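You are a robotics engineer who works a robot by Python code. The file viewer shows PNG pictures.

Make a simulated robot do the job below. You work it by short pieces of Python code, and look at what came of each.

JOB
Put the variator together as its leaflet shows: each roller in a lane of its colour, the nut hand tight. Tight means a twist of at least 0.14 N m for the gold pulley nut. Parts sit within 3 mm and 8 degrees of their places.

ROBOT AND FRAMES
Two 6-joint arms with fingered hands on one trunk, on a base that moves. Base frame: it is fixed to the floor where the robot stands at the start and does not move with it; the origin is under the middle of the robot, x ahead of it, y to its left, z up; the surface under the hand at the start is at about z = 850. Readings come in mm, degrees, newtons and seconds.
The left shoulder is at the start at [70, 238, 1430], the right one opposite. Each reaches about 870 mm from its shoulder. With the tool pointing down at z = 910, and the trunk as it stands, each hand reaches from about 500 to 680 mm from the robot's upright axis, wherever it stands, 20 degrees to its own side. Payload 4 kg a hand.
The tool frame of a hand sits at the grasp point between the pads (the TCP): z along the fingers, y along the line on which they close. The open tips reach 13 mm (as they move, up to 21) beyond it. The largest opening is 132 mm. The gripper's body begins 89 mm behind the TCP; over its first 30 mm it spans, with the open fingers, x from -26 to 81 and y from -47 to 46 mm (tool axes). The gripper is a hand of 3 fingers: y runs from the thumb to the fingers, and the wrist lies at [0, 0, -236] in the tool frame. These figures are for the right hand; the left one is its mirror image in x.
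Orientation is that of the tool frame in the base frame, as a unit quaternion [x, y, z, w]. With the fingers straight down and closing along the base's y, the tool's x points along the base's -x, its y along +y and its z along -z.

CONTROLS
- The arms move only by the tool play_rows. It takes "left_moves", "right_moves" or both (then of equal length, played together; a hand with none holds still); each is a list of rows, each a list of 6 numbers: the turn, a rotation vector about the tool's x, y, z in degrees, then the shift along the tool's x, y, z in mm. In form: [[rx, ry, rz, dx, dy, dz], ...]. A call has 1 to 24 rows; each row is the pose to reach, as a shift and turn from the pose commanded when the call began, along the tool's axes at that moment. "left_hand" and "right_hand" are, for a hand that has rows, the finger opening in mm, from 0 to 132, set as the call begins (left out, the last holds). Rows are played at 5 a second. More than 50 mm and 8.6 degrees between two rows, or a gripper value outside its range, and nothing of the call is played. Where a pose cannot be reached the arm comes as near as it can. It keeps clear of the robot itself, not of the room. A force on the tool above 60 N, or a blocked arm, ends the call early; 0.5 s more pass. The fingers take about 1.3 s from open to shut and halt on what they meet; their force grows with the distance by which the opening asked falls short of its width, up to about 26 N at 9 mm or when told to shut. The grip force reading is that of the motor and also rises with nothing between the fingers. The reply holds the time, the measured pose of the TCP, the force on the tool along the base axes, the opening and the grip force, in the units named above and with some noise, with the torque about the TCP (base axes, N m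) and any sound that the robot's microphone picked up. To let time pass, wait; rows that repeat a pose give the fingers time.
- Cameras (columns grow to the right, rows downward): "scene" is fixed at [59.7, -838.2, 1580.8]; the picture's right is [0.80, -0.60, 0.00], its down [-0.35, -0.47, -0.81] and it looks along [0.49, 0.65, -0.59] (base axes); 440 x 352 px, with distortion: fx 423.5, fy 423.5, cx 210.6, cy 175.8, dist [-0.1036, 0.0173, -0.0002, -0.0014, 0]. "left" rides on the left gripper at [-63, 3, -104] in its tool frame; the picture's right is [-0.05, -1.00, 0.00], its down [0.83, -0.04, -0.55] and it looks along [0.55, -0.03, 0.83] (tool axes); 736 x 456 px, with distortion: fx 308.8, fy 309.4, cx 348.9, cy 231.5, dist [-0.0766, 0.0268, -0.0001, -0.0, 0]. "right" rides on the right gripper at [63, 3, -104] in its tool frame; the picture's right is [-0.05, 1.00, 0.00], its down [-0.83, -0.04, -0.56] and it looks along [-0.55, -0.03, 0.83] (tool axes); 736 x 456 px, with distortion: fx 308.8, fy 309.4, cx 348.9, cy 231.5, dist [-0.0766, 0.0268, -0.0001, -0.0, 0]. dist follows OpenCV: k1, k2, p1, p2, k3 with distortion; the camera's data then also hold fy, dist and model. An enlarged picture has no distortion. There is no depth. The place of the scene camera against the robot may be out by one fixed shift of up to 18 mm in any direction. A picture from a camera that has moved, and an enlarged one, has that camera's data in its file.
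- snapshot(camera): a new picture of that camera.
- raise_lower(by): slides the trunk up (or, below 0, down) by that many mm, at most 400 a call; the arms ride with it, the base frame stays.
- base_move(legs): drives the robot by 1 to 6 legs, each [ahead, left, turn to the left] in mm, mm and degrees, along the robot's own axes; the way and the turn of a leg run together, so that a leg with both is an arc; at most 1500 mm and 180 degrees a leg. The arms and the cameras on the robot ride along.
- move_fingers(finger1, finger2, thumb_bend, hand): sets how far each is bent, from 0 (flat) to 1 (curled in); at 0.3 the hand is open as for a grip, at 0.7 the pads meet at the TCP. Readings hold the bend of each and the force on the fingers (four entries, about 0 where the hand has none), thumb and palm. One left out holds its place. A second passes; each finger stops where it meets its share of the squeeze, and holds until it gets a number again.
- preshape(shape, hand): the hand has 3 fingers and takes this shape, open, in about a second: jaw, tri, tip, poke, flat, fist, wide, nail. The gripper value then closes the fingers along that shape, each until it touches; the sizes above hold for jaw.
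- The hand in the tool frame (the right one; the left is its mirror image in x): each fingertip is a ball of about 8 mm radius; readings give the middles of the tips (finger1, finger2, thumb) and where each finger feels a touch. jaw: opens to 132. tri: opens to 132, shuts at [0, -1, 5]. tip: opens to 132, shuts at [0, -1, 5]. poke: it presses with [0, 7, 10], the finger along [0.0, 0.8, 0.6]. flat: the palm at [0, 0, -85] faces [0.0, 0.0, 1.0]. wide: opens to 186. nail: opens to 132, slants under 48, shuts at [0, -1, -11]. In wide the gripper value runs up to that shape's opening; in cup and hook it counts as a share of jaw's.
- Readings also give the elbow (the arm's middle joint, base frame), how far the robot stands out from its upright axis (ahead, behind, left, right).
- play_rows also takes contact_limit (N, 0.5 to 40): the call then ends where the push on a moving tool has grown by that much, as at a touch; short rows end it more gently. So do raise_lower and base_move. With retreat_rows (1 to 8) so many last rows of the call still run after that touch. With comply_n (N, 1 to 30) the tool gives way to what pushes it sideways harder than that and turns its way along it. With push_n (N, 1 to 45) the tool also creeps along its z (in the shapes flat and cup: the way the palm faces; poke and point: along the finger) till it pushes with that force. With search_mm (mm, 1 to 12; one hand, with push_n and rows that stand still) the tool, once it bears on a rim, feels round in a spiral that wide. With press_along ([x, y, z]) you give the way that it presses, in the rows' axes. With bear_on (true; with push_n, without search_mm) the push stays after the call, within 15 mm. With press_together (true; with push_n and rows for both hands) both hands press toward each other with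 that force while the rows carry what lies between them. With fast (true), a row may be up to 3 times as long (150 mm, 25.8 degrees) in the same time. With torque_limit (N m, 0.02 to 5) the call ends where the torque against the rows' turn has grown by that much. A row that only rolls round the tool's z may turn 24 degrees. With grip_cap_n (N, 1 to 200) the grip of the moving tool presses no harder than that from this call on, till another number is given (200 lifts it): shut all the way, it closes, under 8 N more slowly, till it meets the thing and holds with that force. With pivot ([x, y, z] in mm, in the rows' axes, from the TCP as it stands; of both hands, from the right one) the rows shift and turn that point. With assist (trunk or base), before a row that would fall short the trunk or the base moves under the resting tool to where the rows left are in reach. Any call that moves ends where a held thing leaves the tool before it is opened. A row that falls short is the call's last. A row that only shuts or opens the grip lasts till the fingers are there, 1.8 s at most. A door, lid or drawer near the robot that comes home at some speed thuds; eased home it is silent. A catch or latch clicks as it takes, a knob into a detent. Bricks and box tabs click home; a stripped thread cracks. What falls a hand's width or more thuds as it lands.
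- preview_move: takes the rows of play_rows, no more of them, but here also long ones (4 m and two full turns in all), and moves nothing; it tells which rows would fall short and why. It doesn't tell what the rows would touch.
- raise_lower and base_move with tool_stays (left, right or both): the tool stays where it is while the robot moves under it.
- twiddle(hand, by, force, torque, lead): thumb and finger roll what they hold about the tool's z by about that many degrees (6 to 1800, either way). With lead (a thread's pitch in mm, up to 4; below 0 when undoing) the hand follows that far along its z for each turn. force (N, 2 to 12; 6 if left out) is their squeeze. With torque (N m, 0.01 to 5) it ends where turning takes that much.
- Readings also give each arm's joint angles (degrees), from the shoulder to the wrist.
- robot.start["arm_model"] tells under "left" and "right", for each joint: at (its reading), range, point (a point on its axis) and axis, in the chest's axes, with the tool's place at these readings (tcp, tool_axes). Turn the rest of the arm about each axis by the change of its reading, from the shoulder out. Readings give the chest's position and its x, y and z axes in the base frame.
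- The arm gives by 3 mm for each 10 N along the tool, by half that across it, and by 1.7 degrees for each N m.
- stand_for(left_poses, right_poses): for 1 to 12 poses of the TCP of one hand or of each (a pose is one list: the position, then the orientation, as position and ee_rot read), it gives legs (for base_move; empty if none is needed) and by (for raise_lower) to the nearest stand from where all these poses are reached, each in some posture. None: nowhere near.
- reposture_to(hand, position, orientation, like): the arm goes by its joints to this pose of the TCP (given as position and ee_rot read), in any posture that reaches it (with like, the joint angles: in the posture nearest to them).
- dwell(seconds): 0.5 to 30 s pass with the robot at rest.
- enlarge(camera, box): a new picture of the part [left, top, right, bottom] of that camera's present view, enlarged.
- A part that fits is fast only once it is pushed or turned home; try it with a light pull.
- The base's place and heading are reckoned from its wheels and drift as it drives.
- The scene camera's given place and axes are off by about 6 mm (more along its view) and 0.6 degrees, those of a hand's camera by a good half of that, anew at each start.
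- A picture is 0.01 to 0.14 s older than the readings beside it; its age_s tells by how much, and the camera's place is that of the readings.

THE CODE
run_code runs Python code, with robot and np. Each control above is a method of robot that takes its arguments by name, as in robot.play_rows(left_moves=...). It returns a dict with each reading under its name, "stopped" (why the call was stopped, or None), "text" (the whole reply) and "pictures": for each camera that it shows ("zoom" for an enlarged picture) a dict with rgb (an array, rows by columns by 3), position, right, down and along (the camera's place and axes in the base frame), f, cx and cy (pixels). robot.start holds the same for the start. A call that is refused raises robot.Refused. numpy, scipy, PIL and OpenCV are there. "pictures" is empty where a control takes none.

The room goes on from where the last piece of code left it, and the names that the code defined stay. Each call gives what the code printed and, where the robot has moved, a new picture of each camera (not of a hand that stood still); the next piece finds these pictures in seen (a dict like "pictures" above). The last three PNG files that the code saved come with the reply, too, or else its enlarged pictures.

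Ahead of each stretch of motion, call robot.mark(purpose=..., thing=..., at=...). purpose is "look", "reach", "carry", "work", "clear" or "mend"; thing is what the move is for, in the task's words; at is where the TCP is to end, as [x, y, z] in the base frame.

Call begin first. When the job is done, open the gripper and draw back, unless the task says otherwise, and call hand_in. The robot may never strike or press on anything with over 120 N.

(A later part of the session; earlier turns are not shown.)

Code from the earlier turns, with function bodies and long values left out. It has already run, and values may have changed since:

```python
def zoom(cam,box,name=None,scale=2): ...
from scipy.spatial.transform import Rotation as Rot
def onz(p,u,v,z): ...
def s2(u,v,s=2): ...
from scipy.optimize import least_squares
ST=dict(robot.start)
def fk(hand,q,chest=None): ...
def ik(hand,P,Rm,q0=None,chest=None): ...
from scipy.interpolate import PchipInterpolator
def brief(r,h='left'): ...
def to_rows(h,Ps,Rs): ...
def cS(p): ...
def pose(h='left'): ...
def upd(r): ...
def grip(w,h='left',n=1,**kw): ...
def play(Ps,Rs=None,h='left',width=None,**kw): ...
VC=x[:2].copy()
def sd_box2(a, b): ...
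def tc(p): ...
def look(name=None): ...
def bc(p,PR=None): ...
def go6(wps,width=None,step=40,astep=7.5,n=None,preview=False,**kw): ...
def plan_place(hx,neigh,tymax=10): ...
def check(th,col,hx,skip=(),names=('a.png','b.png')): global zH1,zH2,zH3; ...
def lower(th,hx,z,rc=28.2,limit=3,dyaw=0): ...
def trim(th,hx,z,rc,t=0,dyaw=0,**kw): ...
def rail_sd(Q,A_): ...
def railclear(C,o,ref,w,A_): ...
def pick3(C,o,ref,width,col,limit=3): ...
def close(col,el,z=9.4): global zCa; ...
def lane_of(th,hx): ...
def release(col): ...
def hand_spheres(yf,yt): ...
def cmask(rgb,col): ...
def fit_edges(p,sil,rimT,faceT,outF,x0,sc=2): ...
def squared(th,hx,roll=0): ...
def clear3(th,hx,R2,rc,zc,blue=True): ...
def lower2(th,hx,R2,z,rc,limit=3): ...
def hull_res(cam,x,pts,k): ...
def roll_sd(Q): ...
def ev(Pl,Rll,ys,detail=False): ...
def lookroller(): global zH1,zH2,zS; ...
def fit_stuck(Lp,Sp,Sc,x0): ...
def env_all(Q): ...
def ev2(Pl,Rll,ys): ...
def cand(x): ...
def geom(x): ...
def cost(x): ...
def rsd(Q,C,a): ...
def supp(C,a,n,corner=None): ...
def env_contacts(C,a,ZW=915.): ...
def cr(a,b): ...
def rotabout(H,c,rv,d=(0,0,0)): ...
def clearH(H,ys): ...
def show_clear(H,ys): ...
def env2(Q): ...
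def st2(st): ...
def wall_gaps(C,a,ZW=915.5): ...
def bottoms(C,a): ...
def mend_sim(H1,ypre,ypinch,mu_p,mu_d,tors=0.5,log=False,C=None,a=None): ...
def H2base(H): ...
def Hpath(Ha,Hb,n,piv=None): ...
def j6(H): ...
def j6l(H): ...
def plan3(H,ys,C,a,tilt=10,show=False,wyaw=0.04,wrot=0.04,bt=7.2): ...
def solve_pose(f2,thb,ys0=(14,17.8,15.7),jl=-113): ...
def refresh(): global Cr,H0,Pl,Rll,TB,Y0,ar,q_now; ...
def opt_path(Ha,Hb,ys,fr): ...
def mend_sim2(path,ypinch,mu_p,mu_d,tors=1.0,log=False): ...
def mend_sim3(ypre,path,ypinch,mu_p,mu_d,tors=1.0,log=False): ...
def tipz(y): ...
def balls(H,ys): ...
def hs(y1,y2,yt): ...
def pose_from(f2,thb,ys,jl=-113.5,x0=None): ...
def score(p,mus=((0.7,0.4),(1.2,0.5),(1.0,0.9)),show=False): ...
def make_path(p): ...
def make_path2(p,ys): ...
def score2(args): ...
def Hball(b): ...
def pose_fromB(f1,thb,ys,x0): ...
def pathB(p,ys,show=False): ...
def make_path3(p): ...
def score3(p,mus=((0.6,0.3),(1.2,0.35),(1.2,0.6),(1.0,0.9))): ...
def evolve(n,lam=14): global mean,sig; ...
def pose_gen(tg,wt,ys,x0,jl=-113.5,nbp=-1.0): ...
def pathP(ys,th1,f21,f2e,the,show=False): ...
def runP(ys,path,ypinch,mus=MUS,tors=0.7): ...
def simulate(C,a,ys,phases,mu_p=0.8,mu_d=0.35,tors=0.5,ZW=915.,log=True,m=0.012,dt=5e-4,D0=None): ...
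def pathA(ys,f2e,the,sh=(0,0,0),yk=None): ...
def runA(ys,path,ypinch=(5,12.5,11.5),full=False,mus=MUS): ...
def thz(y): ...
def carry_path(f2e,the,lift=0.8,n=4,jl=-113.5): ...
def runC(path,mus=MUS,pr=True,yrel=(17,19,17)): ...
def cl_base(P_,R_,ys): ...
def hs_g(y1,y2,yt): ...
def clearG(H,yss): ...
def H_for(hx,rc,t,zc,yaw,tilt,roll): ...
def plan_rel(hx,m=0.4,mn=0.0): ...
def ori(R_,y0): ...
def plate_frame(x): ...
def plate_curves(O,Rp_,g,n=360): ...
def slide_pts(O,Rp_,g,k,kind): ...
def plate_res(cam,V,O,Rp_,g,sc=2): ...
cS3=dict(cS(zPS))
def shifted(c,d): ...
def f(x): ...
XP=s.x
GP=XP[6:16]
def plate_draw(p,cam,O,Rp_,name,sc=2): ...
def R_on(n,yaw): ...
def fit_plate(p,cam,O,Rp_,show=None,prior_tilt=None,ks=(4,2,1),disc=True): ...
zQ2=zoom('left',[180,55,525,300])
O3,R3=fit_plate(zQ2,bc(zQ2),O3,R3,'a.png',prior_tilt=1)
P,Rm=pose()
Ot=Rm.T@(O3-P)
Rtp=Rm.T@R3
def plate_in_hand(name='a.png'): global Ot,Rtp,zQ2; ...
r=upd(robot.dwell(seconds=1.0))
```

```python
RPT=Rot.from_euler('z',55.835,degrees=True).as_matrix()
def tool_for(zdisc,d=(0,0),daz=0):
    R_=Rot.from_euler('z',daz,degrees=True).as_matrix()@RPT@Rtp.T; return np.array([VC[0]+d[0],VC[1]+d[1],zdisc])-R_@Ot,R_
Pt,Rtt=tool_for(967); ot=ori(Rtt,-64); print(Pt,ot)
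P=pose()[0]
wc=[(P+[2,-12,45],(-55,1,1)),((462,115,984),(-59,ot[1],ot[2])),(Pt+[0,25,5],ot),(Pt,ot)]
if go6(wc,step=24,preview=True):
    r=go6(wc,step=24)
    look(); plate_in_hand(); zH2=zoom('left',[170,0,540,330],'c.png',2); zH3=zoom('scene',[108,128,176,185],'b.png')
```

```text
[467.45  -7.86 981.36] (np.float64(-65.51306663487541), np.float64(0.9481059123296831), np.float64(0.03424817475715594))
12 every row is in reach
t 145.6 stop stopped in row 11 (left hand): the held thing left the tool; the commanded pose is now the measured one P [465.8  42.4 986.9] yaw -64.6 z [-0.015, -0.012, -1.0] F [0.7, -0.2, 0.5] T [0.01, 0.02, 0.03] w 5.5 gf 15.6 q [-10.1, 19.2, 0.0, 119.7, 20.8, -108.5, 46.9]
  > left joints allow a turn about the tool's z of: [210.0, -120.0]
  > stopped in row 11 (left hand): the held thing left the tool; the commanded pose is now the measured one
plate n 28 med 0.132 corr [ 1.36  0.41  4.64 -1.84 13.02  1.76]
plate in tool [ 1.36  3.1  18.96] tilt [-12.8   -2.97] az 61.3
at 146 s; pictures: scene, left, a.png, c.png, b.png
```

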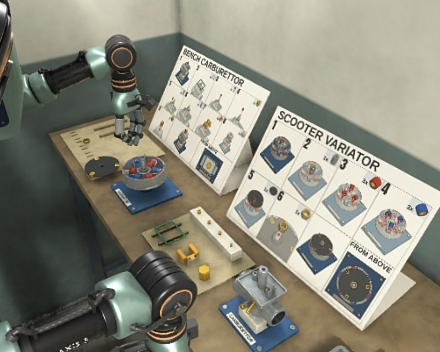

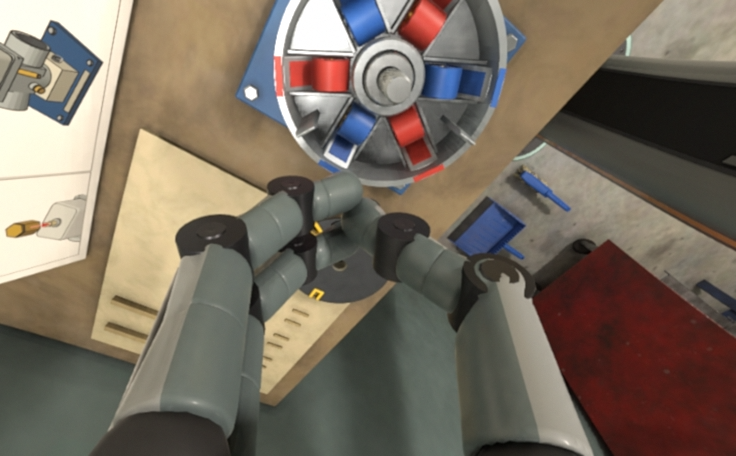

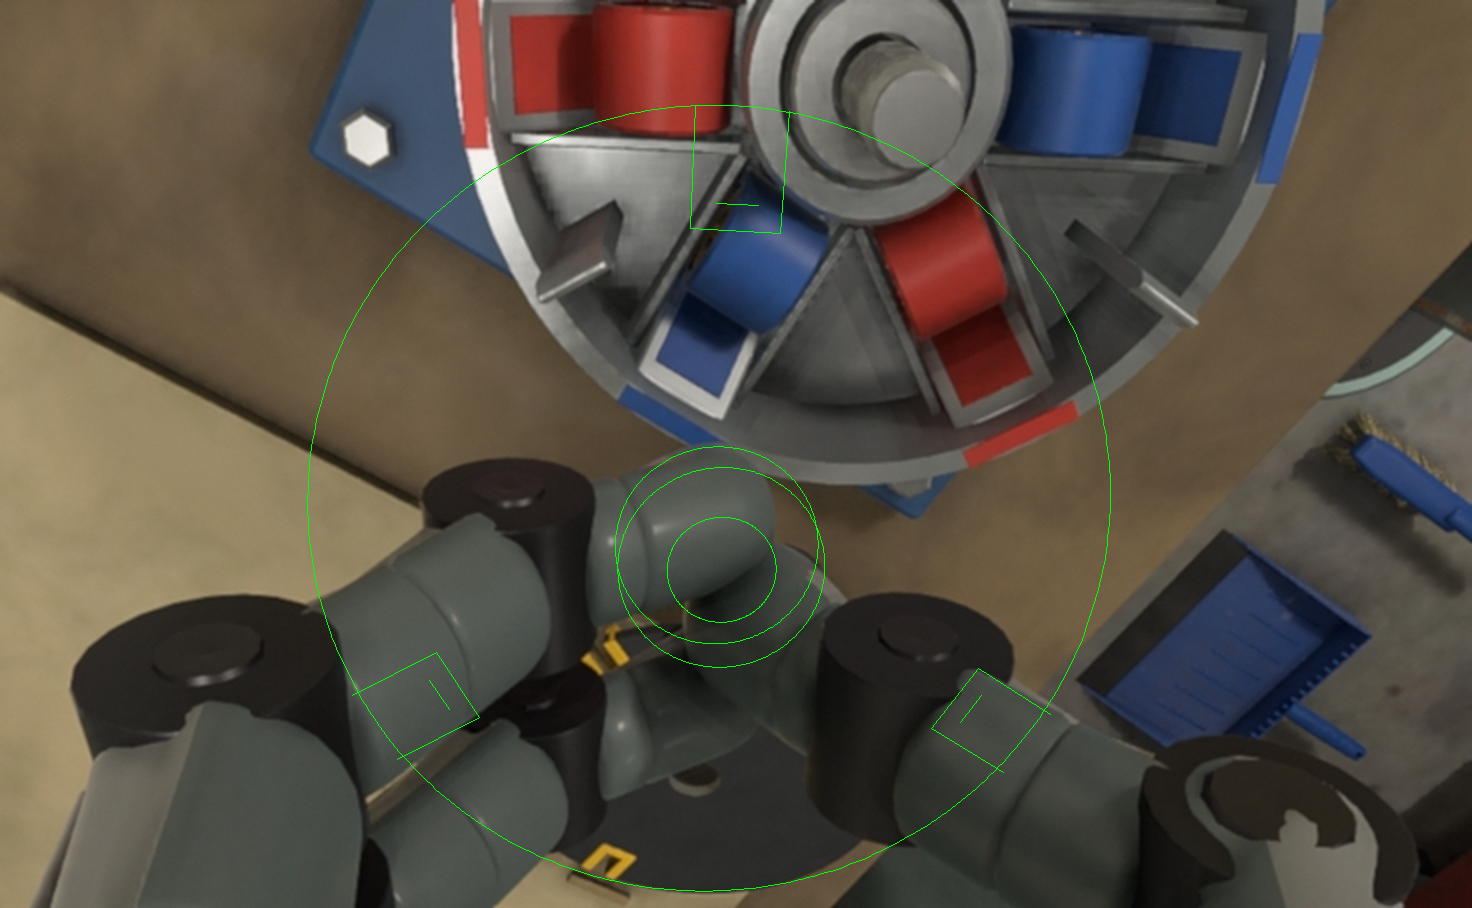

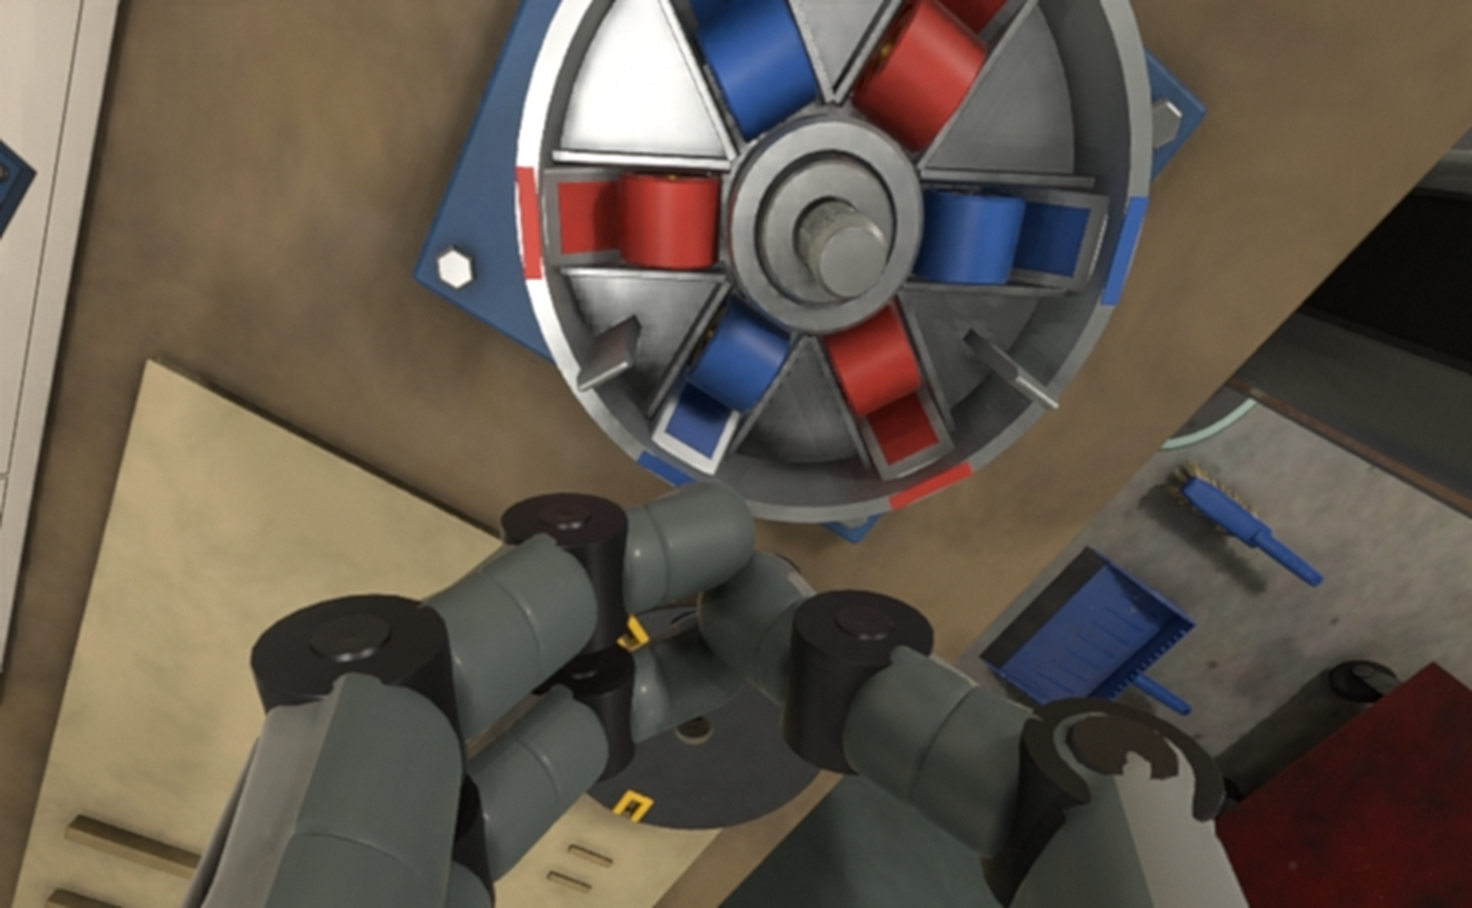

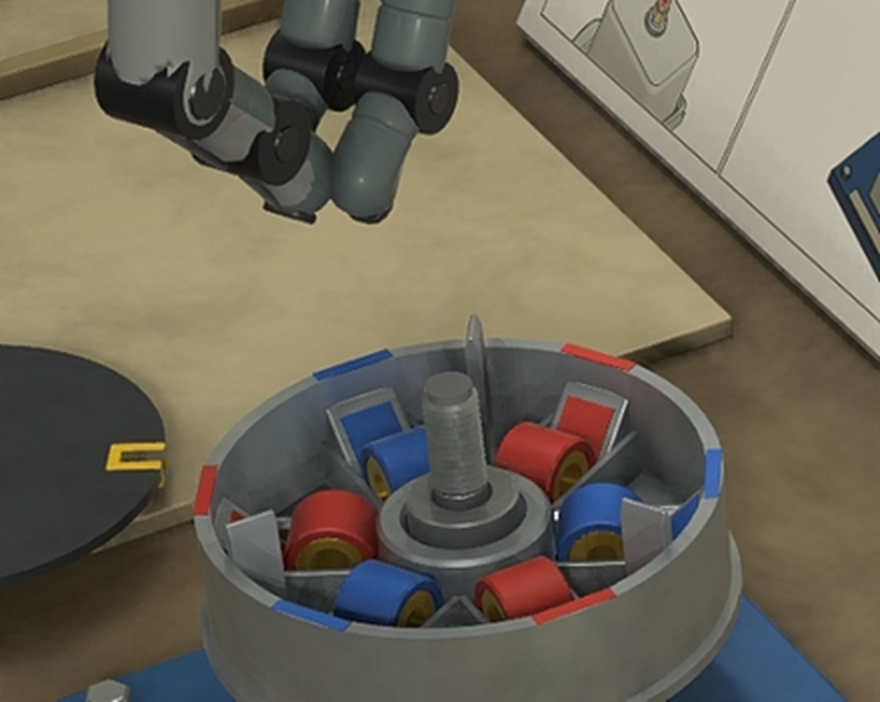

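```python
print(r['text'][:1500])
zF1=zoom('scene',[76,146,132,191],'a.png',2)
zF2=zoom('left',[280,200,410,315],'b.png',2); cF2=bc(zF2)
zF3=zoom('scene',[40,110,200,238],'c.png',2)
print(ST['right_position'],ST['right_ee_rot'],ST['right_joint angles'])
```

```text
time_s: 145.6
left_position: [465.8, 42.4, 986.9]
left_ee_rot: [0.534, 0.845, -0.009, -0.003]
left_ft_force: [0.7, -0.2, 0.5]
left_torque: [0.01, 0.02, 0.03]
left_width: 5.5
left_gripper_force: 15.6
left_shape: tip
left_bend: [0.72, 0.72, 0.72]
left_finger forces: [0.1, 0.0, 0.0, 0.1, 0.0, 0.0]
left_fingertips: [[-11.5, 4.4, 1.7], [11.9, 4.4, 1.9], [0.1, -3.4, -0.8]]
left_joint angles: [-10.1, 19.2, 0.0, 119.7, 20.8, -108.5, 46.9]
left_elbow: [177.2, 146.9, 1155.1]
right_position: [225.6, -519.3, 901.8]
right_ee_rot: [0.099, 0.995, 0.001, 0.0]
right_ft_force: [-0.2, -0.7, 0.7]
right_torque: [0.01, 0.01, 0.0]
right_width: 59.5
right_gripper_force: 0.1
right_shape: jaw
right_bend: [0.52, 0.52, 0.52]
right_finger forces: [0.1, 0.0, 0.0, 0.1, 0.0, 0.0]
right_fingertips: [[12.0, 38.8, 4.6], [-11.9, 37.8, 5.0], [0.0, -39.2, 3.9]]
right_joint angles: [-36.6, 20.9, 0.0, 122.1, 16.8, -83.7, -79.0]
right_elbow: [-89.0, -511.1, 1198.7]
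left joints allow a turn about the tool's z of: [210.0, -120.0]
trunk travel left (down, up): [-903.0, 37.0]
robot x, y, heading: [63.4, -180.5, -11.1]
stands out: [415.0, 264.0, 409.0, 416.0]
chest position: [65.5, -179.2, 1458.0]
chest axes: [[0.9806, -0.1961, -0.0004], [0.1961, 0.9806, -0.0015], [0.0006, 0.0014, 1.0]]
stopped in row 11 (left hand): the held thing left the tool; the commanded pose is now the measured one
[225.6, -519.3, 901.8] [0.099, 0.995, 0.001, 0.0] [-36.6, 20.9, 0.0, 122.1, 16.8, -83.7, -79.0]
at 146 s; pictures: a.png, b.png, c.png
```

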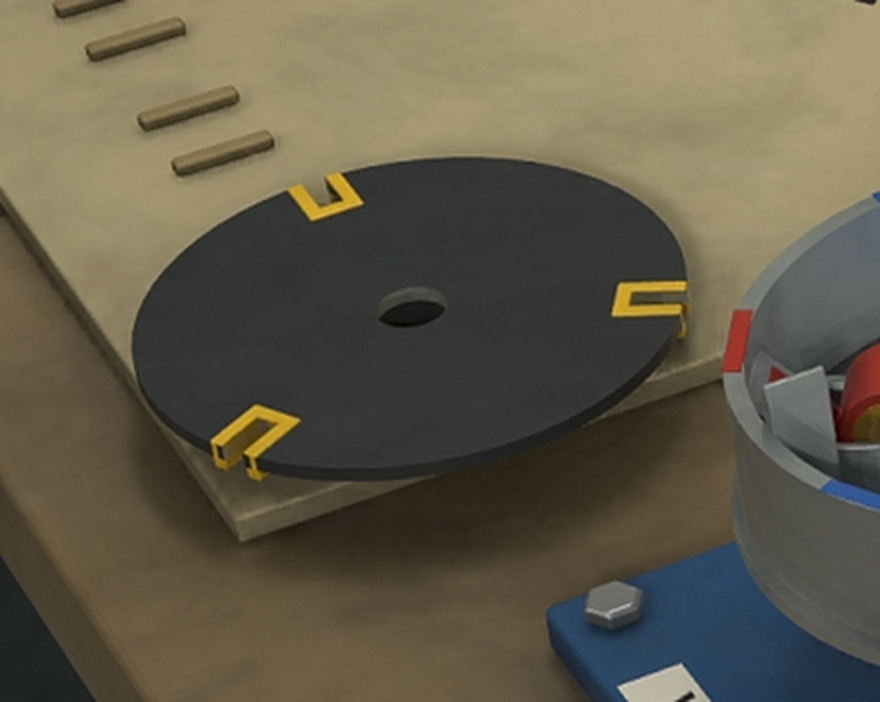

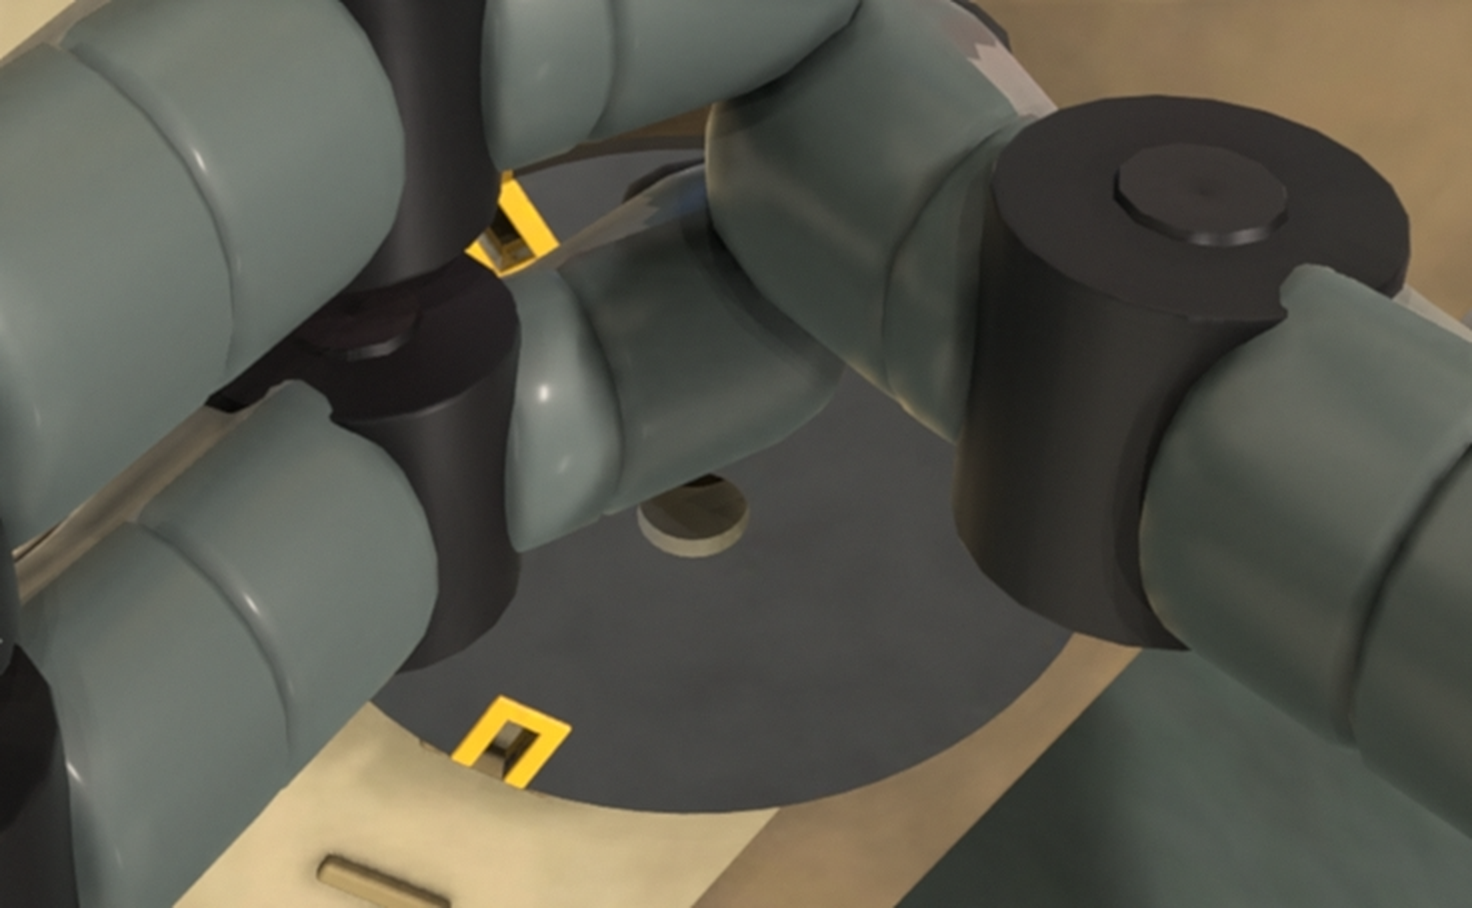

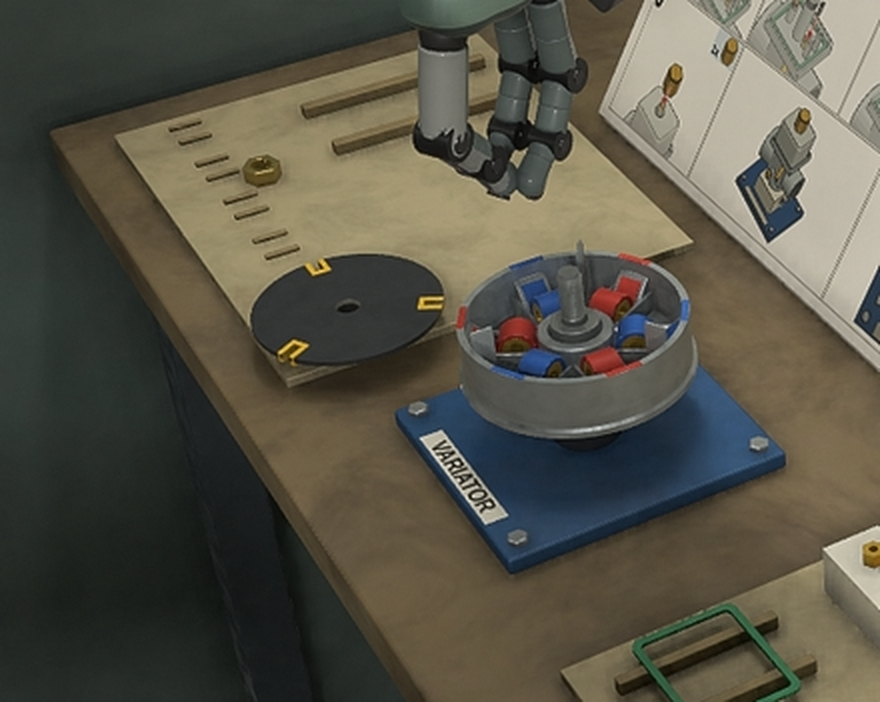

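```python
Va=dict(disc=[(133,345),(160,272),(250,205),(380,163),(470,157),(580,175),(660,222),(687,280),(500,445),(370,468),(165,410)],bore=[(377,308),(412,286),(447,304),(412,327)],
 sl={0:dict(i=[(619,283),(611,315)],o=[(687,281),(685,315)]),1:dict(i=[(311,221),(363,204)],o=[(289,188),(343,174)]),2:dict(i=[(257,404),(300,420)],o=[(210,443),(258,458)])})
Vb=dict(disc=[(370,703),(455,762),(600,803),(700,814),(850,793),(1000,712),(1072,635),(560,163),(680,149)],bore=[(638,512),(695,556),(749,510)],
 sl={1:dict(i=[(501,695),(572,728)],o=[(452,759),(527,788)]),0:dict(i=[(558,243),(503,277)])})
gF=GP.copy(); gF[2]=0; gF[4]=0.3
cF1=shifted(dict(cS(zF1)),XP[22:25]+np.array([1.9,0.5,0]))
def f(x):
    O_,R_=plate_frame(x)
    return np.r_[plate_res(shifted(cF1,x[6:9]),Va,O_,R_,gF)/.25,plate_res(shifted(cF2,x[9:12]),Vb,O_,R_,gF)/.2,x[6:12]/1.0,x[3:5]/0.5,(x[2]-868.8)/0.7]
x0=np.r_[425,135,868.8,0,0,-30,np.zeros(6)]
s=least_squares(f,x0,loss='soft_l1',jac=lambda x:np.array([(f(x+0.02*np.eye(12)[i])-f(x-0.02*np.eye(12)[i]))/0.04 for i in range(12)]).T,max_nfev=30); XF=s.x; print(XF.round(2),np.median(np.abs(s.fun)))
OF,RF=plate_frame(XF); cSF=shifted(cF1,XF[6:9]); cS_F3=dict(cS(zF3)); cS_F3['position']=cSF['position']
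def sp(u,z,c=None): return onz(cS_F3 if c is None else c,*s2(*u),z)
print('mat corner',sp((240,516),855.8,cSF),'bottom',sp((245,541),850,cSF),'front edge',sp((0,185),855.8,cSF),'right edge',sp((720,350),855.8,cSF))
print('table edge',sp((52,130),850),sp((290,520),850),sp((410,700),850),sp((0,470),850,cSF),sp((140,690),850,cSF))
for u in ((137,118),(238,95),(172,162),(273,140),(85,50),(185,27)): print('stick',sp(u,858.5,cSF))
for z_ in (858,862): print('base plate',z_,[sp(u,z_).round(0).tolist() for u in ((396,412),(510,560),(787,452))])
print('bolt',sp((612,598),866,cSF))
AMl=robot.start['arm_model']['left']; print(AMl['range'],AMl['at'],np.round(AMl['point'],0).tolist(),np.round(AMl['axis'],2).tolist())
```

```text
[417.68 153.44 868.97   0.22  -0.11 -34.09  -0.83  -0.35  -0.5    0.83   0.35   0.1 ] 0.7275260759019586
mat corner [370.32 129.54 855.8 ] bottom [370.34 129.75 850.  ] front edge [378.84 260.45 855.8 ] right edge [464.55 123.96 855.8 ]
table edge [365.69 470.05 850.  ] [325.07  28.96 850.  ] [ 315.28 -118.83  850.  ] [343.47 178.05 850.  ] [336.9   99.58 850.  ]
stick [408.74 262.67 858.5 ]
stick [428.18 258.4  858.5 ]
stick [407.69 243.52 858.5 ]
stick [426.78 238.85 858.5 ]
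stick [410.73 292.8  858.5 ]
stick [430.33 288.73 858.5 ]
base plate 858 [[401.0, 67.0, 858.0], [392.0, -71.0, 858.0], [541.0, -82.0, 858.0]]
base plate 862 [[399.0, 61.0, 862.0], [390.0, -75.0, 862.0], [539.0, -86.0, 862.0]]
bolt [407.86  52.76 866.  ]
[[-66.0, 170.0], [-23.0, 147.0], [0.0, 0.0], [2.0, 144.0], [-164.0, 164.0], [-115.0, 115.0], [-172.0, 172.0]] [-34.83, 38.11, 0.0, 140.77, 30.73, -97.95, 118.86] [[67.0, 166.0, 1.0], [67.0, 236.0, 1.0], [24.0, 296.0, -61.0], [-52.0, 434.0, -223.0], [46.0, 398.0, -235.0], [232.0, 295.0, -204.0], [232.0, 295.0, -260.0]] [[0.0, -1.0, -0.0], [0.82, 0.0, -0.57], [0.0, 0.0, 0.0], [-0.35, -0.79, -0.51], [-0.87, 0.48, -0.14], [-0.48, -0.88, -0.0], [-0.0, -0.0, 1.0]]
at 146 s; pictures: none, as the robot has not moved
```

```python
cS_P=shifted(cS3,XP[22:25]+np.array([1.9,0.5,0]))
for a_,b_ in (((139,297),(200,277)),((162,329),(225,308)),((103,250),(125,247)),((48,176),(73,168)),((27,148),(87,131))): print('stick',onz(cS_P,*a_,858.5).round(0),onz(cS_P,*b_,858.5).round(0))
def R_side(az,delta,roll):
    # tool z along az, pitched down by delta; roll 0: tool x up (camera below), 180: camera above
    a=np.radians(az); d=np.radians(delta); z=np.array([np.cos(a)*np.cos(d),np.sin(a)*np.cos(d),-np.sin(d)]); x=np.array([np.cos(a)*np.sin(d),np.sin(a)*np.sin(d),np.cos(d)])
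    return np.c_[x,np.cross(z,x),z]@Rot.from_euler('z',roll,degrees=True).as_matrix()
OM=np.array([417.7,153.4,867.5])
for az in (10,15,25):
    for lab,C_,R_ in (('pick',OM,R_side(az,10,0)),('lift',OM+[0,0,110],R_side(az,10,0)),('over',np.array([VC[0],VC[1],970]),R_side(21.7-az,-10,180)),('mount',np.array([VC[0],VC[1],938]),R_side(21.7-az,-10,180))):
        P_=C_-R_@np.array([-6,0,4.5]); out=[]
        for q0 in ([-30,5,0,60,-30,55,0],[-30,5,0,60,150,-55,0]):
            best=None
            for j7 in (-150,-60,60,150):
                q,e,_=ik('left',P_,R_,q0[:6]+[j7]); q=(q+180)%360-180
                if e<1 and np.sign(q[5])==np.sign(q0[5]): best=q
            out.append(None if best is None else best.round(0).tolist())
        print(az,lab,out)
```

```text
stick [403. 162. 858.] [422. 161. 858.]
stick [401. 142. 858.] [421. 141. 858.]
stick [405. 193. 858.] [411. 190. 858.]
stick [409. 243. 858.] [417. 243. 858.]
stick [410. 263. 858.] [430. 261. 858.]
10 pick [[25.0, 9.0, 0.0, -51.0, 16.0, 103.0, -75.0], [-37.0, 10.0, 0.0, 73.0, -144.0, -46.0, 77.0]]
10 lift [[-53.0, 16.0, 0.0, 104.0, 57.0, 38.0, -123.0], [-53.0, 16.0, 0.0, 104.0, -123.0, -38.0, 57.0]]
10 over [[-28.0, -10.0, 0.0, 73.0, 18.0, 60.0, 68.0], [34.0, -9.0, 0.0, -51.0, -150.0, -118.0, -88.0]]
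10 mount [[-23.0, -9.0, 0.0, 61.0, 19.0, 67.0, 70.0], [27.0, -8.0, 0.0, -39.0, -153.0, -114.0, -91.0]]
15 pick [[26.0, 6.0, 0.0, -52.0, 22.0, 102.0, -75.0], [-36.0, 7.0, 0.0, 73.0, -139.0, -47.0, 71.0]]
15 lift [[42.0, 10.0, 0.0, -83.0, 20.0, 116.0, -70.0], [-52.0, 12.0, 0.0, 105.0, -119.0, -39.0, 51.0]]
15 over [[-29.0, -8.0, 0.0, 74.0, 15.0, 58.0, 73.0], [34.0, -7.0, 0.0, -52.0, -156.0, -119.0, -88.0]]
15 mount [[-24.0, -7.0, 0.0, 62.0, 15.0, 65.0, 74.0], [27.0, -6.0, 0.0, -41.0, -159.0, -114.0, -91.0]]
25 pick [[28.0, 2.0, 0.0, -52.0, 35.0, 99.0, -75.0], [-34.0, 3.0, 0.0, 74.0, -129.0, -50.0, 61.0]]
25 lift [[44.0, 3.0, 0.0, -84.0, 36.0, 111.0, -66.0], [-49.0, 4.0, 0.0, 105.0, -113.0, -42.0, 41.0]]
25 over [[-31.0, -3.0, 0.0, 75.0, 7.0, 56.0, 82.0], [-31.0, -3.0, 0.0, 75.0, -173.0, -56.0, -98.0]]
25 mount [[-25.0, -2.0, 0.0, 64.0, 7.0, 62.0, 83.0], [27.0, -2.0, 0.0, -42.0, -171.0, -115.0, -90.0]]
at 146 s; pictures: none, as the robot has not moved
```

```python
def f(x):
    O_,R_=plate_frame(x)
    return np.r_[plate_res(shifted(cF1,x[6:9]),Va,O_,R_,gF)/.25,plate_res(shifted(cF2,x[9:12]),Vb,O_,R_,gF)/.2,x[6:12]/1.0,x[3:5]/1.5]
s=least_squares(f,XF,loss='soft_l1',jac=lambda x:np.array([(f(x+0.02*np.eye(12)[i])-f(x-0.02*np.eye(12)[i]))/0.04 for i in range(12)]).T,max_nfev=30); XF=s.x; print(XF.round(2),np.median(np.abs(s.fun)))
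OF,RF=plate_frame(XF); OM=OF-[0,0,1.5]
CT=np.array([-6,0,5.]); AZP=14; DEL=8
def R_pinch(az,delta,flip):
    R_=R_side(az,delta,180 if flip else 0); v=np.array([-12,114,0.]); 
    from scipy.optimize import brentq
    a=brentq(lambda a:(R_@Rot.from_euler('z',a,degrees=True).as_matrix()@v)[2],-20,20); return R_@Rot.from_euler('z',a,degrees=True).as_matrix()
Rk=R_pinch(AZP,DEL,0); Pk=OM-Rk@CT; print(Pk,Rk)
qk,e,pts=ik('left',Pk,Rk,[-36,7,0,73,41,47,-109]); print(qk,e,np.round(pts[3]),np.round(pts[5]))
Ph=Pk+[-8,-2,46]; qh,e,pts=ik('left',Ph,Rk,qk); print(qh,e)
def handpts(w=132):
    y=w/2+8; S_=[]
    for x_,sg in ((-12,1),(12,1),(0,-1)):
        for (yy,zz,rr) in ((y,5,8.6),(y+2,-8,9),(y+2,-20,12),(y-4,-45,13),((y+28)/2,-68,13),(30,-90,14)): S_.append((x_,sg*yy,zz,rr))
    S_+=[(0,0,-110,48),(-63,3,-104,22),(0,0,-170,48),(0,0,-236,55)]
    return np.array(S_)
def room_sd(Q,plate=True):
    D={}; rr=np.hypot(Q[:,0]-VC[0],Q[:,1]-VC[1]); D['drum']=sd_box2(rr-57,Q[:,2]-940); D['shaft']=sd_box2(rr-6,Q[:,2]-955.5)
    D['table']=sd_box2(329+0.078*Q[:,1]-Q[:,0],Q[:,2]-850); D['mat']=sd_box2(sd_box2(370.3+0.065*(Q[:,1]-129.5)-Q[:,0],129.5-0.06*(Q[:,0]-370)-Q[:,1]),Q[:,2]-856)
    D['base']=sd_box2(sd_box2(395+0.065*Q[:,1]-Q[:,0],np.abs(Q[:,1]+5)-70),Q[:,2]-866); D['leaflet']=610-Q[:,0]
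    if plate: D['plate']=sd_box2(np.hypot(Q[:,0]-OM[0],Q[:,1]-OM[1])-51,np.abs(Q[:,2]-OM[2])-2)
    return D
def room_clear(P_,R_,w=132,plate=True,lim=15):
    S_=handpts(w); Q=S_[:,:3]@R_.T+P_; return {k:round(float((v-S_[:,3]).min())) for k,v in room_sd(Q,plate).items() if (v-S_[:,3]).min()<lim}
q0=np.array(ST['left_joint angles'],float); print(fk('left',q0)[0],pose()[0])
for s_ in np.linspace(0,1,13):
    q=q0+(qh-q0)*s_; P_,R_,pts=fk('left',q); print(q.round(0).tolist(),P_.round(0),R_[:,2].round(2),room_clear(P_,R_))
print(room_clear(Pk,Rk))
```

```text
[417.66 153.31 869.29   0.22  -0.13 -34.09  -0.78  -0.3   -0.31   0.78   0.3    0.31] 0.6977891696831878
[413.51 152.92 874.39] [[ 0.11  0.25  0.96]
 [ 0.14 -0.96  0.24]
 [ 0.98  0.1  -0.14]]
[-35.46   7.32   0.    70.37  38.17  49.73 -99.77] 5.312024195842981e-13 [  29.  110. 1182.] [186.  96. 907.]
[ -43.81    8.31    0.     85.32   44.04   45.27 -106.66] 1.2139227212366757e-12
[464.12  42.32 989.83] [465.72  42.55 986.64]
[-10.0, 19.0, 0.0, 120.0, 21.0, -108.0, 47.0] [464.  42. 990.] [-0.01 -0.01 -1.  ] {}
[-13.0, 18.0, 0.0, 117.0, 23.0, -96.0, 34.0] [480.  21. 963.] [ 0.09 -0.11 -0.99] {'drum': 6}
[-16.0, 17.0, 0.0, 114.0, 25.0, -83.0, 21.0] [493.   3. 941.] [ 0.19 -0.21 -0.96] {'drum': -17}
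[-19.0, 16.0, 0.0, 111.0, 27.0, -70.0, 9.0] [504. -10. 924.] [ 0.3  -0.28 -0.91] {'drum': -32}
[-21.0, 16.0, 0.0, 108.0, 29.0, -57.0, -4.0] [512. -18. 911.] [ 0.41 -0.33 -0.85] {'drum': -47, 'shaft': 4, 'table': 12, 'base': -4}
[-24.0, 15.0, 0.0, 105.0, 30.0, -44.0, -17.0] [518. -19. 901.] [ 0.52 -0.35 -0.77] {'drum': -58, 'shaft': -10, 'table': -7, 'base': -23}
[-27.0, 14.0, 0.0, 103.0, 32.0, -32.0, -30.0] [521. -13. 895.] [ 0.63 -0.35 -0.69] {'drum': -43, 'shaft': -13, 'table': -20, 'base': -36}
[-30.0, 13.0, 0.0, 100.0, 34.0, -19.0, -43.0] [518.   1. 892.] [ 0.73 -0.3  -0.61] {'drum': -29, 'shaft': -1, 'table': -26, 'base': -39}
[-33.0, 12.0, 0.0, 97.0, 36.0, -6.0, -55.0] [510.  22. 891.] [ 0.82 -0.23 -0.52] {'drum': -29, 'shaft': -8, 'table': -25, 'base': -9}
[-35.0, 11.0, 0.0, 94.0, 38.0, 7.0, -68.0] [496.  50. 894.] [ 0.89 -0.14 -0.43] {'drum': -15, 'shaft': -13, 'table': -17, 'mat': 6, 'plate': -11}
[-38.0, 10.0, 0.0, 91.0, 40.0, 20.0, -81.0] [474.  81. 899.] [ 0.94 -0.02 -0.34] {'drum': -22, 'shaft': 2, 'table': -1, 'mat': -7, 'plate': -11}
[-41.0, 9.0, 0.0, 88.0, 42.0, 32.0, -94.0] [444. 116. 907.] [ 0.96  0.11 -0.24] {'drum': -14, 'table': 4, 'plate': 3}
[-44.0, 8.0, 0.0, 85.0, 44.0, 45.0, -107.0] [406. 151. 920.] [ 0.96  0.24 -0.14] {}
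{'table': 2, 'mat': 1, 'base': -1, 'plate': 15}
at 146 s; pictures: none, as the robot has not moved
```

```python
def wrist_path(q0,q1,tcps,n,ease=True):
    tc_=np.array(tcps,float); f=PchipInterpolator(np.linspace(0,1,len(tc_)),tc_); out=[]; q=q0.copy(); w=np.ones(n)
    if ease: w[0]=w[-1]=.5
    for s_ in np.cumsum(w)/w.sum():
        q=q.copy(); q[4:]=q0[4:]+(q1[4:]-q0[4:])*s_
        def g(x): q[[0,1,3]]=x; return fk('left',q)[0]-f(s_)
        x=least_squares(g,q[[0,1,3]].copy()).x; q[[0,1,3]]=x; out.append(q.copy())
    return out
Ph=Pk+[-10,-2,50]; qh,e,pts=ik('left',Ph,Rk,qk); F0=fk('left',q0); dP=pose()[0]-F0[0]
QS=wrist_path(q0,qh,[F0[0],(445,95,992),(420,135,978),(405,149,952),Ph],24)
Ps=[];Rs=[];Rp0=pose()[1]
for i,q in enumerate(QS):
    P_,R_,pts=fk('left',q); P_=P_+dP*(1-(i+1)/24); print(q.round(0).tolist(),P_.round(0),R_[:,2].round(2),'step %.1f'%np.degrees(Rot.from_matrix(Rp0.T@R_).magnitude()),'tot %.0f'%np.degrees(Rot.from_matrix(pose()[1].T@R_).magnitude()),room_clear(P_,R_,lim=25)); Ps.append(P_);Rs.append(R_);Rp0=R_
print(robot.preview_move(left_moves=to_rows('left',Ps,Rs))['text'])
```

```text
[-13.0, 21.0, 0.0, 122.0, 21.0, -105.0, 44.0] [464.  48. 987.] [ 0.03 -0.01 -1.  ] step 5.4 tot 5 {}
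[-18.0, 25.0, 0.0, 125.0, 22.0, -98.0, 37.0] [461.  58. 988.] [ 0.11 -0.01 -0.99] step 10.6 tot 16 {}
[-22.0, 30.0, 0.0, 128.0, 23.0, -92.0, 30.0] [458.  67. 989.] [ 0.18 -0.01 -0.98] step 10.7 tot 27 {}
[-27.0, 35.0, 0.0, 129.0, 24.0, -85.0, 23.0] [454.  76. 989.] [ 0.23 -0.01 -0.97] step 10.9 tot 37 {}
[-31.0, 41.0, 0.0, 130.0, 25.0, -78.0, 17.0] [451.  85. 989.] [ 0.27 -0.02 -0.96] step 11.3 tot 49 {}
[-35.0, 47.0, 0.0, 131.0, 26.0, -72.0, 10.0] [447.  93. 990.] [ 0.3  -0.03 -0.95] step 11.8 tot 60 {}
[-39.0, 54.0, 0.0, 131.0, 27.0, -65.0, 3.0] [443. 101. 989.] [ 0.32 -0.05 -0.95] step 12.3 tot 72 {}
[-44.0, 62.0, 0.0, 131.0, 29.0, -58.0, -3.0] [439. 109. 988.] [ 0.32 -0.06 -0.95] step 12.8 tot 85 {}
[-48.0, 70.0, 0.0, 130.0, 30.0, -52.0, -10.0] [434. 117. 986.] [ 0.31 -0.08 -0.95] step 13.3 tot 98 {}
[-52.0, 79.0, 0.0, 129.0, 31.0, -45.0, -17.0] [429. 125. 983.] [ 0.28 -0.1  -0.96] step 14.1 tot 111 {}
[-57.0, 90.0, 0.0, 128.0, 32.0, -38.0, -23.0] [425. 131. 980.] [ 0.23 -0.11 -0.97] step 15.7 tot 127 {}
[-63.0, 108.0, 0.0, 126.0, 33.0, -32.0, -30.0] [421. 135. 976.] [ 0.14 -0.07 -0.99] step 23.0 tot 149 {}
[-66.0, 113.0, 0.0, 123.0, 34.0, -25.0, -37.0] [420. 135. 966.] [ 0.1  -0.11 -0.99] step 9.7 tot 158 {}
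[-67.0, 107.0, 0.0, 119.0, 35.0, -18.0, -44.0] [418. 136. 957.] [ 0.12 -0.2  -0.97] step 5.6 tot 158 {}
[-67.0, 101.0, 0.0, 116.0, 36.0, -12.0, -50.0] [416. 138. 949.] [ 0.16 -0.29 -0.94] step 5.9 tot 157 {}
[-68.0, 95.0, 0.0, 113.0, 37.0, -5.0, -57.0] [413. 140. 945.] [ 0.21 -0.37 -0.9 ] step 6.2 tot 157 {}
[-68.0, 88.0, 0.0, 111.0, 38.0, 2.0, -64.0] [410. 143. 943.] [ 0.29 -0.44 -0.85] step 6.6 tot 156 {}
[-68.0, 82.0, 0.0, 109.0, 39.0, 8.0, -70.0] [407. 147. 945.] [ 0.38 -0.49 -0.78] step 7.1 tot 156 {}
[-74.0, 93.0, 0.0, 106.0, 40.0, 15.0, -77.0] [405. 150. 945.] [ 0.29 -0.53 -0.8 ] step 15.1 tot 171 {}
[-79.0, 105.0, 0.0, 102.0, 41.0, 22.0, -84.0] [404. 150. 941.] [ 0.17 -0.56 -0.81] step 15.4 tot 174 {}
[-84.0, 111.0, 0.0, 98.0, 42.0, 28.0, -90.0] [404. 151. 936.] [ 0.1  -0.59 -0.8 ] step 11.1 tot 163 {}
[-88.0, 117.0, 0.0, 94.0, 43.0, 35.0, -97.0] [404. 151. 931.] [ 0.04 -0.62 -0.78] step 9.9 tot 154 {}
[-92.0, 121.0, 0.0, 89.0, 44.0, 42.0, -104.0] [404. 151. 927.] [-0.   -0.65 -0.76] step 9.4 tot 145 {}
[-95.0, 123.0, 0.0, 86.0, 44.0, 45.0, -107.0] [404. 151. 924.] [-0.03 -0.67 -0.75] step 4.6 tot 141 {}
left hand would fall short: row 11, 17, 18, 19, 20 (row 11: the arm can't take that pose from this posture; short by 4.0 mm and 4.0 degrees; another posture of the arm reaches the last pose; with assist the robot looks for a place from which the rows are in reach)
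left fingertips at the last pose, as now bent (base frame): [[403.0, 158.0, 914.0], [396.0, 141.0, 929.0], [408.0, 149.0, 925.0]]
at 146 s; pictures: scene
```

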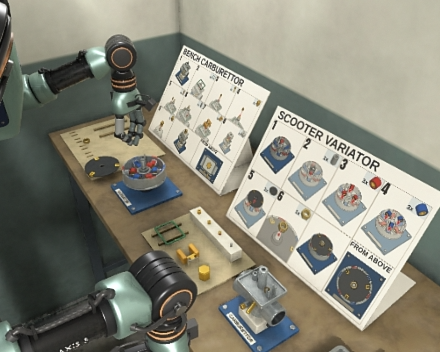

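```python
def wrist_path(q0,q1,tcps,n,wy=0.25):
    tc_=np.array(tcps,float); f=PchipInterpolator(np.linspace(0,1,len(tc_)),tc_); w=np.ones(n); w[0]=w[-1]=.5; ss=np.cumsum(w)/w.sum()
    def Q(x,s_):
        b=np.array([np.sin(np.pi*s_*k) for k in (1,2,3)]); q=q0+(q1-q0)*s_; q[[0,1,3,4,5]]+=x.reshape(5,3)@b; return q
    def g(x): return np.r_[np.concatenate([(fk('left',Q(x,s_))[0]-f(s_))*[.5,wy,1] for s_ in np.linspace(.08,.92,10)]),x*np.tile([.6,1.5,3],5)*np.repeat([1,2,1,1.5,1],3)]
    x=least_squares(g,np.zeros(15)).x; return [Q(x,s_) for s_ in ss]
QS=wrist_path(q0,qh,[F0[0],(445,95,992),(420,135,978),(405,149,952),Ph],26)
Ps=[];Rs=[];Rp0=pose()[1]
for i,q in enumerate(QS):
    P_,R_,pts=fk('left',q); P_=P_+dP*(1-(i+1)/len(QS)); print(q.round(0).tolist(),P_.round(0),R_[:,2].round(2),'step %.1f'%np.degrees(Rot.from_matrix(Rp0.T@R_).magnitude()),'tot %.0f'%np.degrees(Rot.from_matrix(pose()[1].T@R_).magnitude()),room_clear(P_,R_,lim=25)); Ps.append(P_);Rs.append(R_);Rp0=R_
```

```text
[-13.0, 21.0, 0.0, 121.0, 20.0, -105.0, 44.0] [465.  50. 985.] [ 0.03  0.   -1.  ] step 4.8 tot 5 {}
[-18.0, 24.0, 0.0, 125.0, 19.0, -98.0, 38.0] [463.  62. 983.] [ 0.13  0.02 -0.99] step 9.9 tot 15 {}
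[-23.0, 27.0, 0.0, 128.0, 18.0, -91.0, 31.0] [462.  69. 984.] [ 0.22  0.03 -0.98] step 10.2 tot 25 {}
[-28.0, 30.0, 0.0, 130.0, 17.0, -83.0, 25.0] [460.  70. 986.] [ 0.3   0.01 -0.95] step 10.3 tot 35 {}
[-33.0, 32.0, 0.0, 132.0, 16.0, -75.0, 19.0] [459.  66. 988.] [ 0.38 -0.03 -0.93] step 10.3 tot 45 {}
[-37.0, 34.0, 0.0, 132.0, 16.0, -66.0, 13.0] [456.  59. 988.] [ 0.44 -0.09 -0.89] step 10.0 tot 55 {}
[-41.0, 36.0, 0.0, 132.0, 16.0, -56.0, 7.0] [454.  51. 988.] [ 0.49 -0.15 -0.86] step 9.5 tot 65 {}
[-44.0, 38.0, 0.0, 131.0, 16.0, -46.0, 1.0] [450.  42. 986.] [ 0.54 -0.23 -0.81] step 8.8 tot 73 {}
[-48.0, 39.0, 0.0, 129.0, 17.0, -36.0, -5.0] [445.  36. 983.] [ 0.57 -0.29 -0.76] step 8.0 tot 81 {}
[-50.0, 39.0, 0.0, 126.0, 18.0, -27.0, -12.0] [440.  34. 980.] [ 0.61 -0.35 -0.71] step 7.1 tot 88 {}
[-53.0, 40.0, 0.0, 123.0, 19.0, -17.0, -18.0] [435.  36. 977.] [ 0.65 -0.4  -0.65] step 6.4 tot 94 {}
[-54.0, 39.0, 0.0, 120.0, 21.0, -8.0, -24.0] [430.  43. 974.] [ 0.69 -0.42 -0.59] step 5.7 tot 99 {}
[-56.0, 39.0, 0.0, 116.0, 22.0, 1.0, -30.0] [426.  54. 971.] [ 0.73 -0.43 -0.53] step 5.4 tot 103 {}
[-56.0, 37.0, 0.0, 113.0, 24.0, 8.0, -36.0] [422.  68. 969.] [ 0.77 -0.42 -0.48] step 5.2 tot 107 {}
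[-57.0, 36.0, 0.0, 109.0, 26.0, 15.0, -42.0] [419.  83. 966.] [ 0.82 -0.39 -0.43] step 5.2 tot 109 {}
[-57.0, 34.0, 0.0, 106.0, 28.0, 20.0, -49.0] [415.  99. 963.] [ 0.86 -0.35 -0.38] step 5.3 tot 111 {}
[-56.0, 32.0, 0.0, 103.0, 30.0, 25.0, -55.0] [412. 114. 960.] [ 0.89 -0.3  -0.34] step 5.4 tot 113 {}
[-56.0, 30.0, 0.0, 100.0, 32.0, 29.0, -61.0] [409. 128. 956.] [ 0.92 -0.24 -0.3 ] step 5.4 tot 115 {}
[-55.0, 27.0, 0.0, 98.0, 34.0, 32.0, -67.0] [407. 138. 952.] [ 0.95 -0.18 -0.27] step 5.3 tot 116 {}
[-54.0, 24.0, 0.0, 96.0, 36.0, 35.0, -73.0] [405. 147. 948.] [ 0.96 -0.11 -0.24] step 5.2 tot 117 {}
[-52.0, 22.0, 0.0, 94.0, 37.0, 37.0, -79.0] [403. 152. 944.] [ 0.97 -0.05 -0.22] step 5.1 tot 118 {}
[-51.0, 19.0, 0.0, 92.0, 39.0, 39.0, -86.0] [403. 156. 940.] [ 0.98  0.02 -0.2 ] step 5.0 tot 118 {}
[-49.0, 16.0, 0.0, 90.0, 41.0, 41.0, -92.0] [403. 157. 935.] [ 0.98  0.08 -0.18] step 4.9 tot 119 {}
[-47.0, 13.0, 0.0, 89.0, 42.0, 43.0, -98.0] [403. 156. 931.] [ 0.98  0.15 -0.16] step 4.8 tot 119 {}
[-46.0, 10.0, 0.0, 87.0, 44.0, 44.0, -104.0] [403. 153. 927.] [ 0.97  0.21 -0.14] step 4.7 tot 120 {}
[-45.0, 8.0, 0.0, 86.0, 44.0, 45.0, -107.0] [404. 151. 924.] [ 0.96  0.24 -0.14] step 2.3 tot 120 {}
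at 146 s; pictures: none, as the robot has not moved
```

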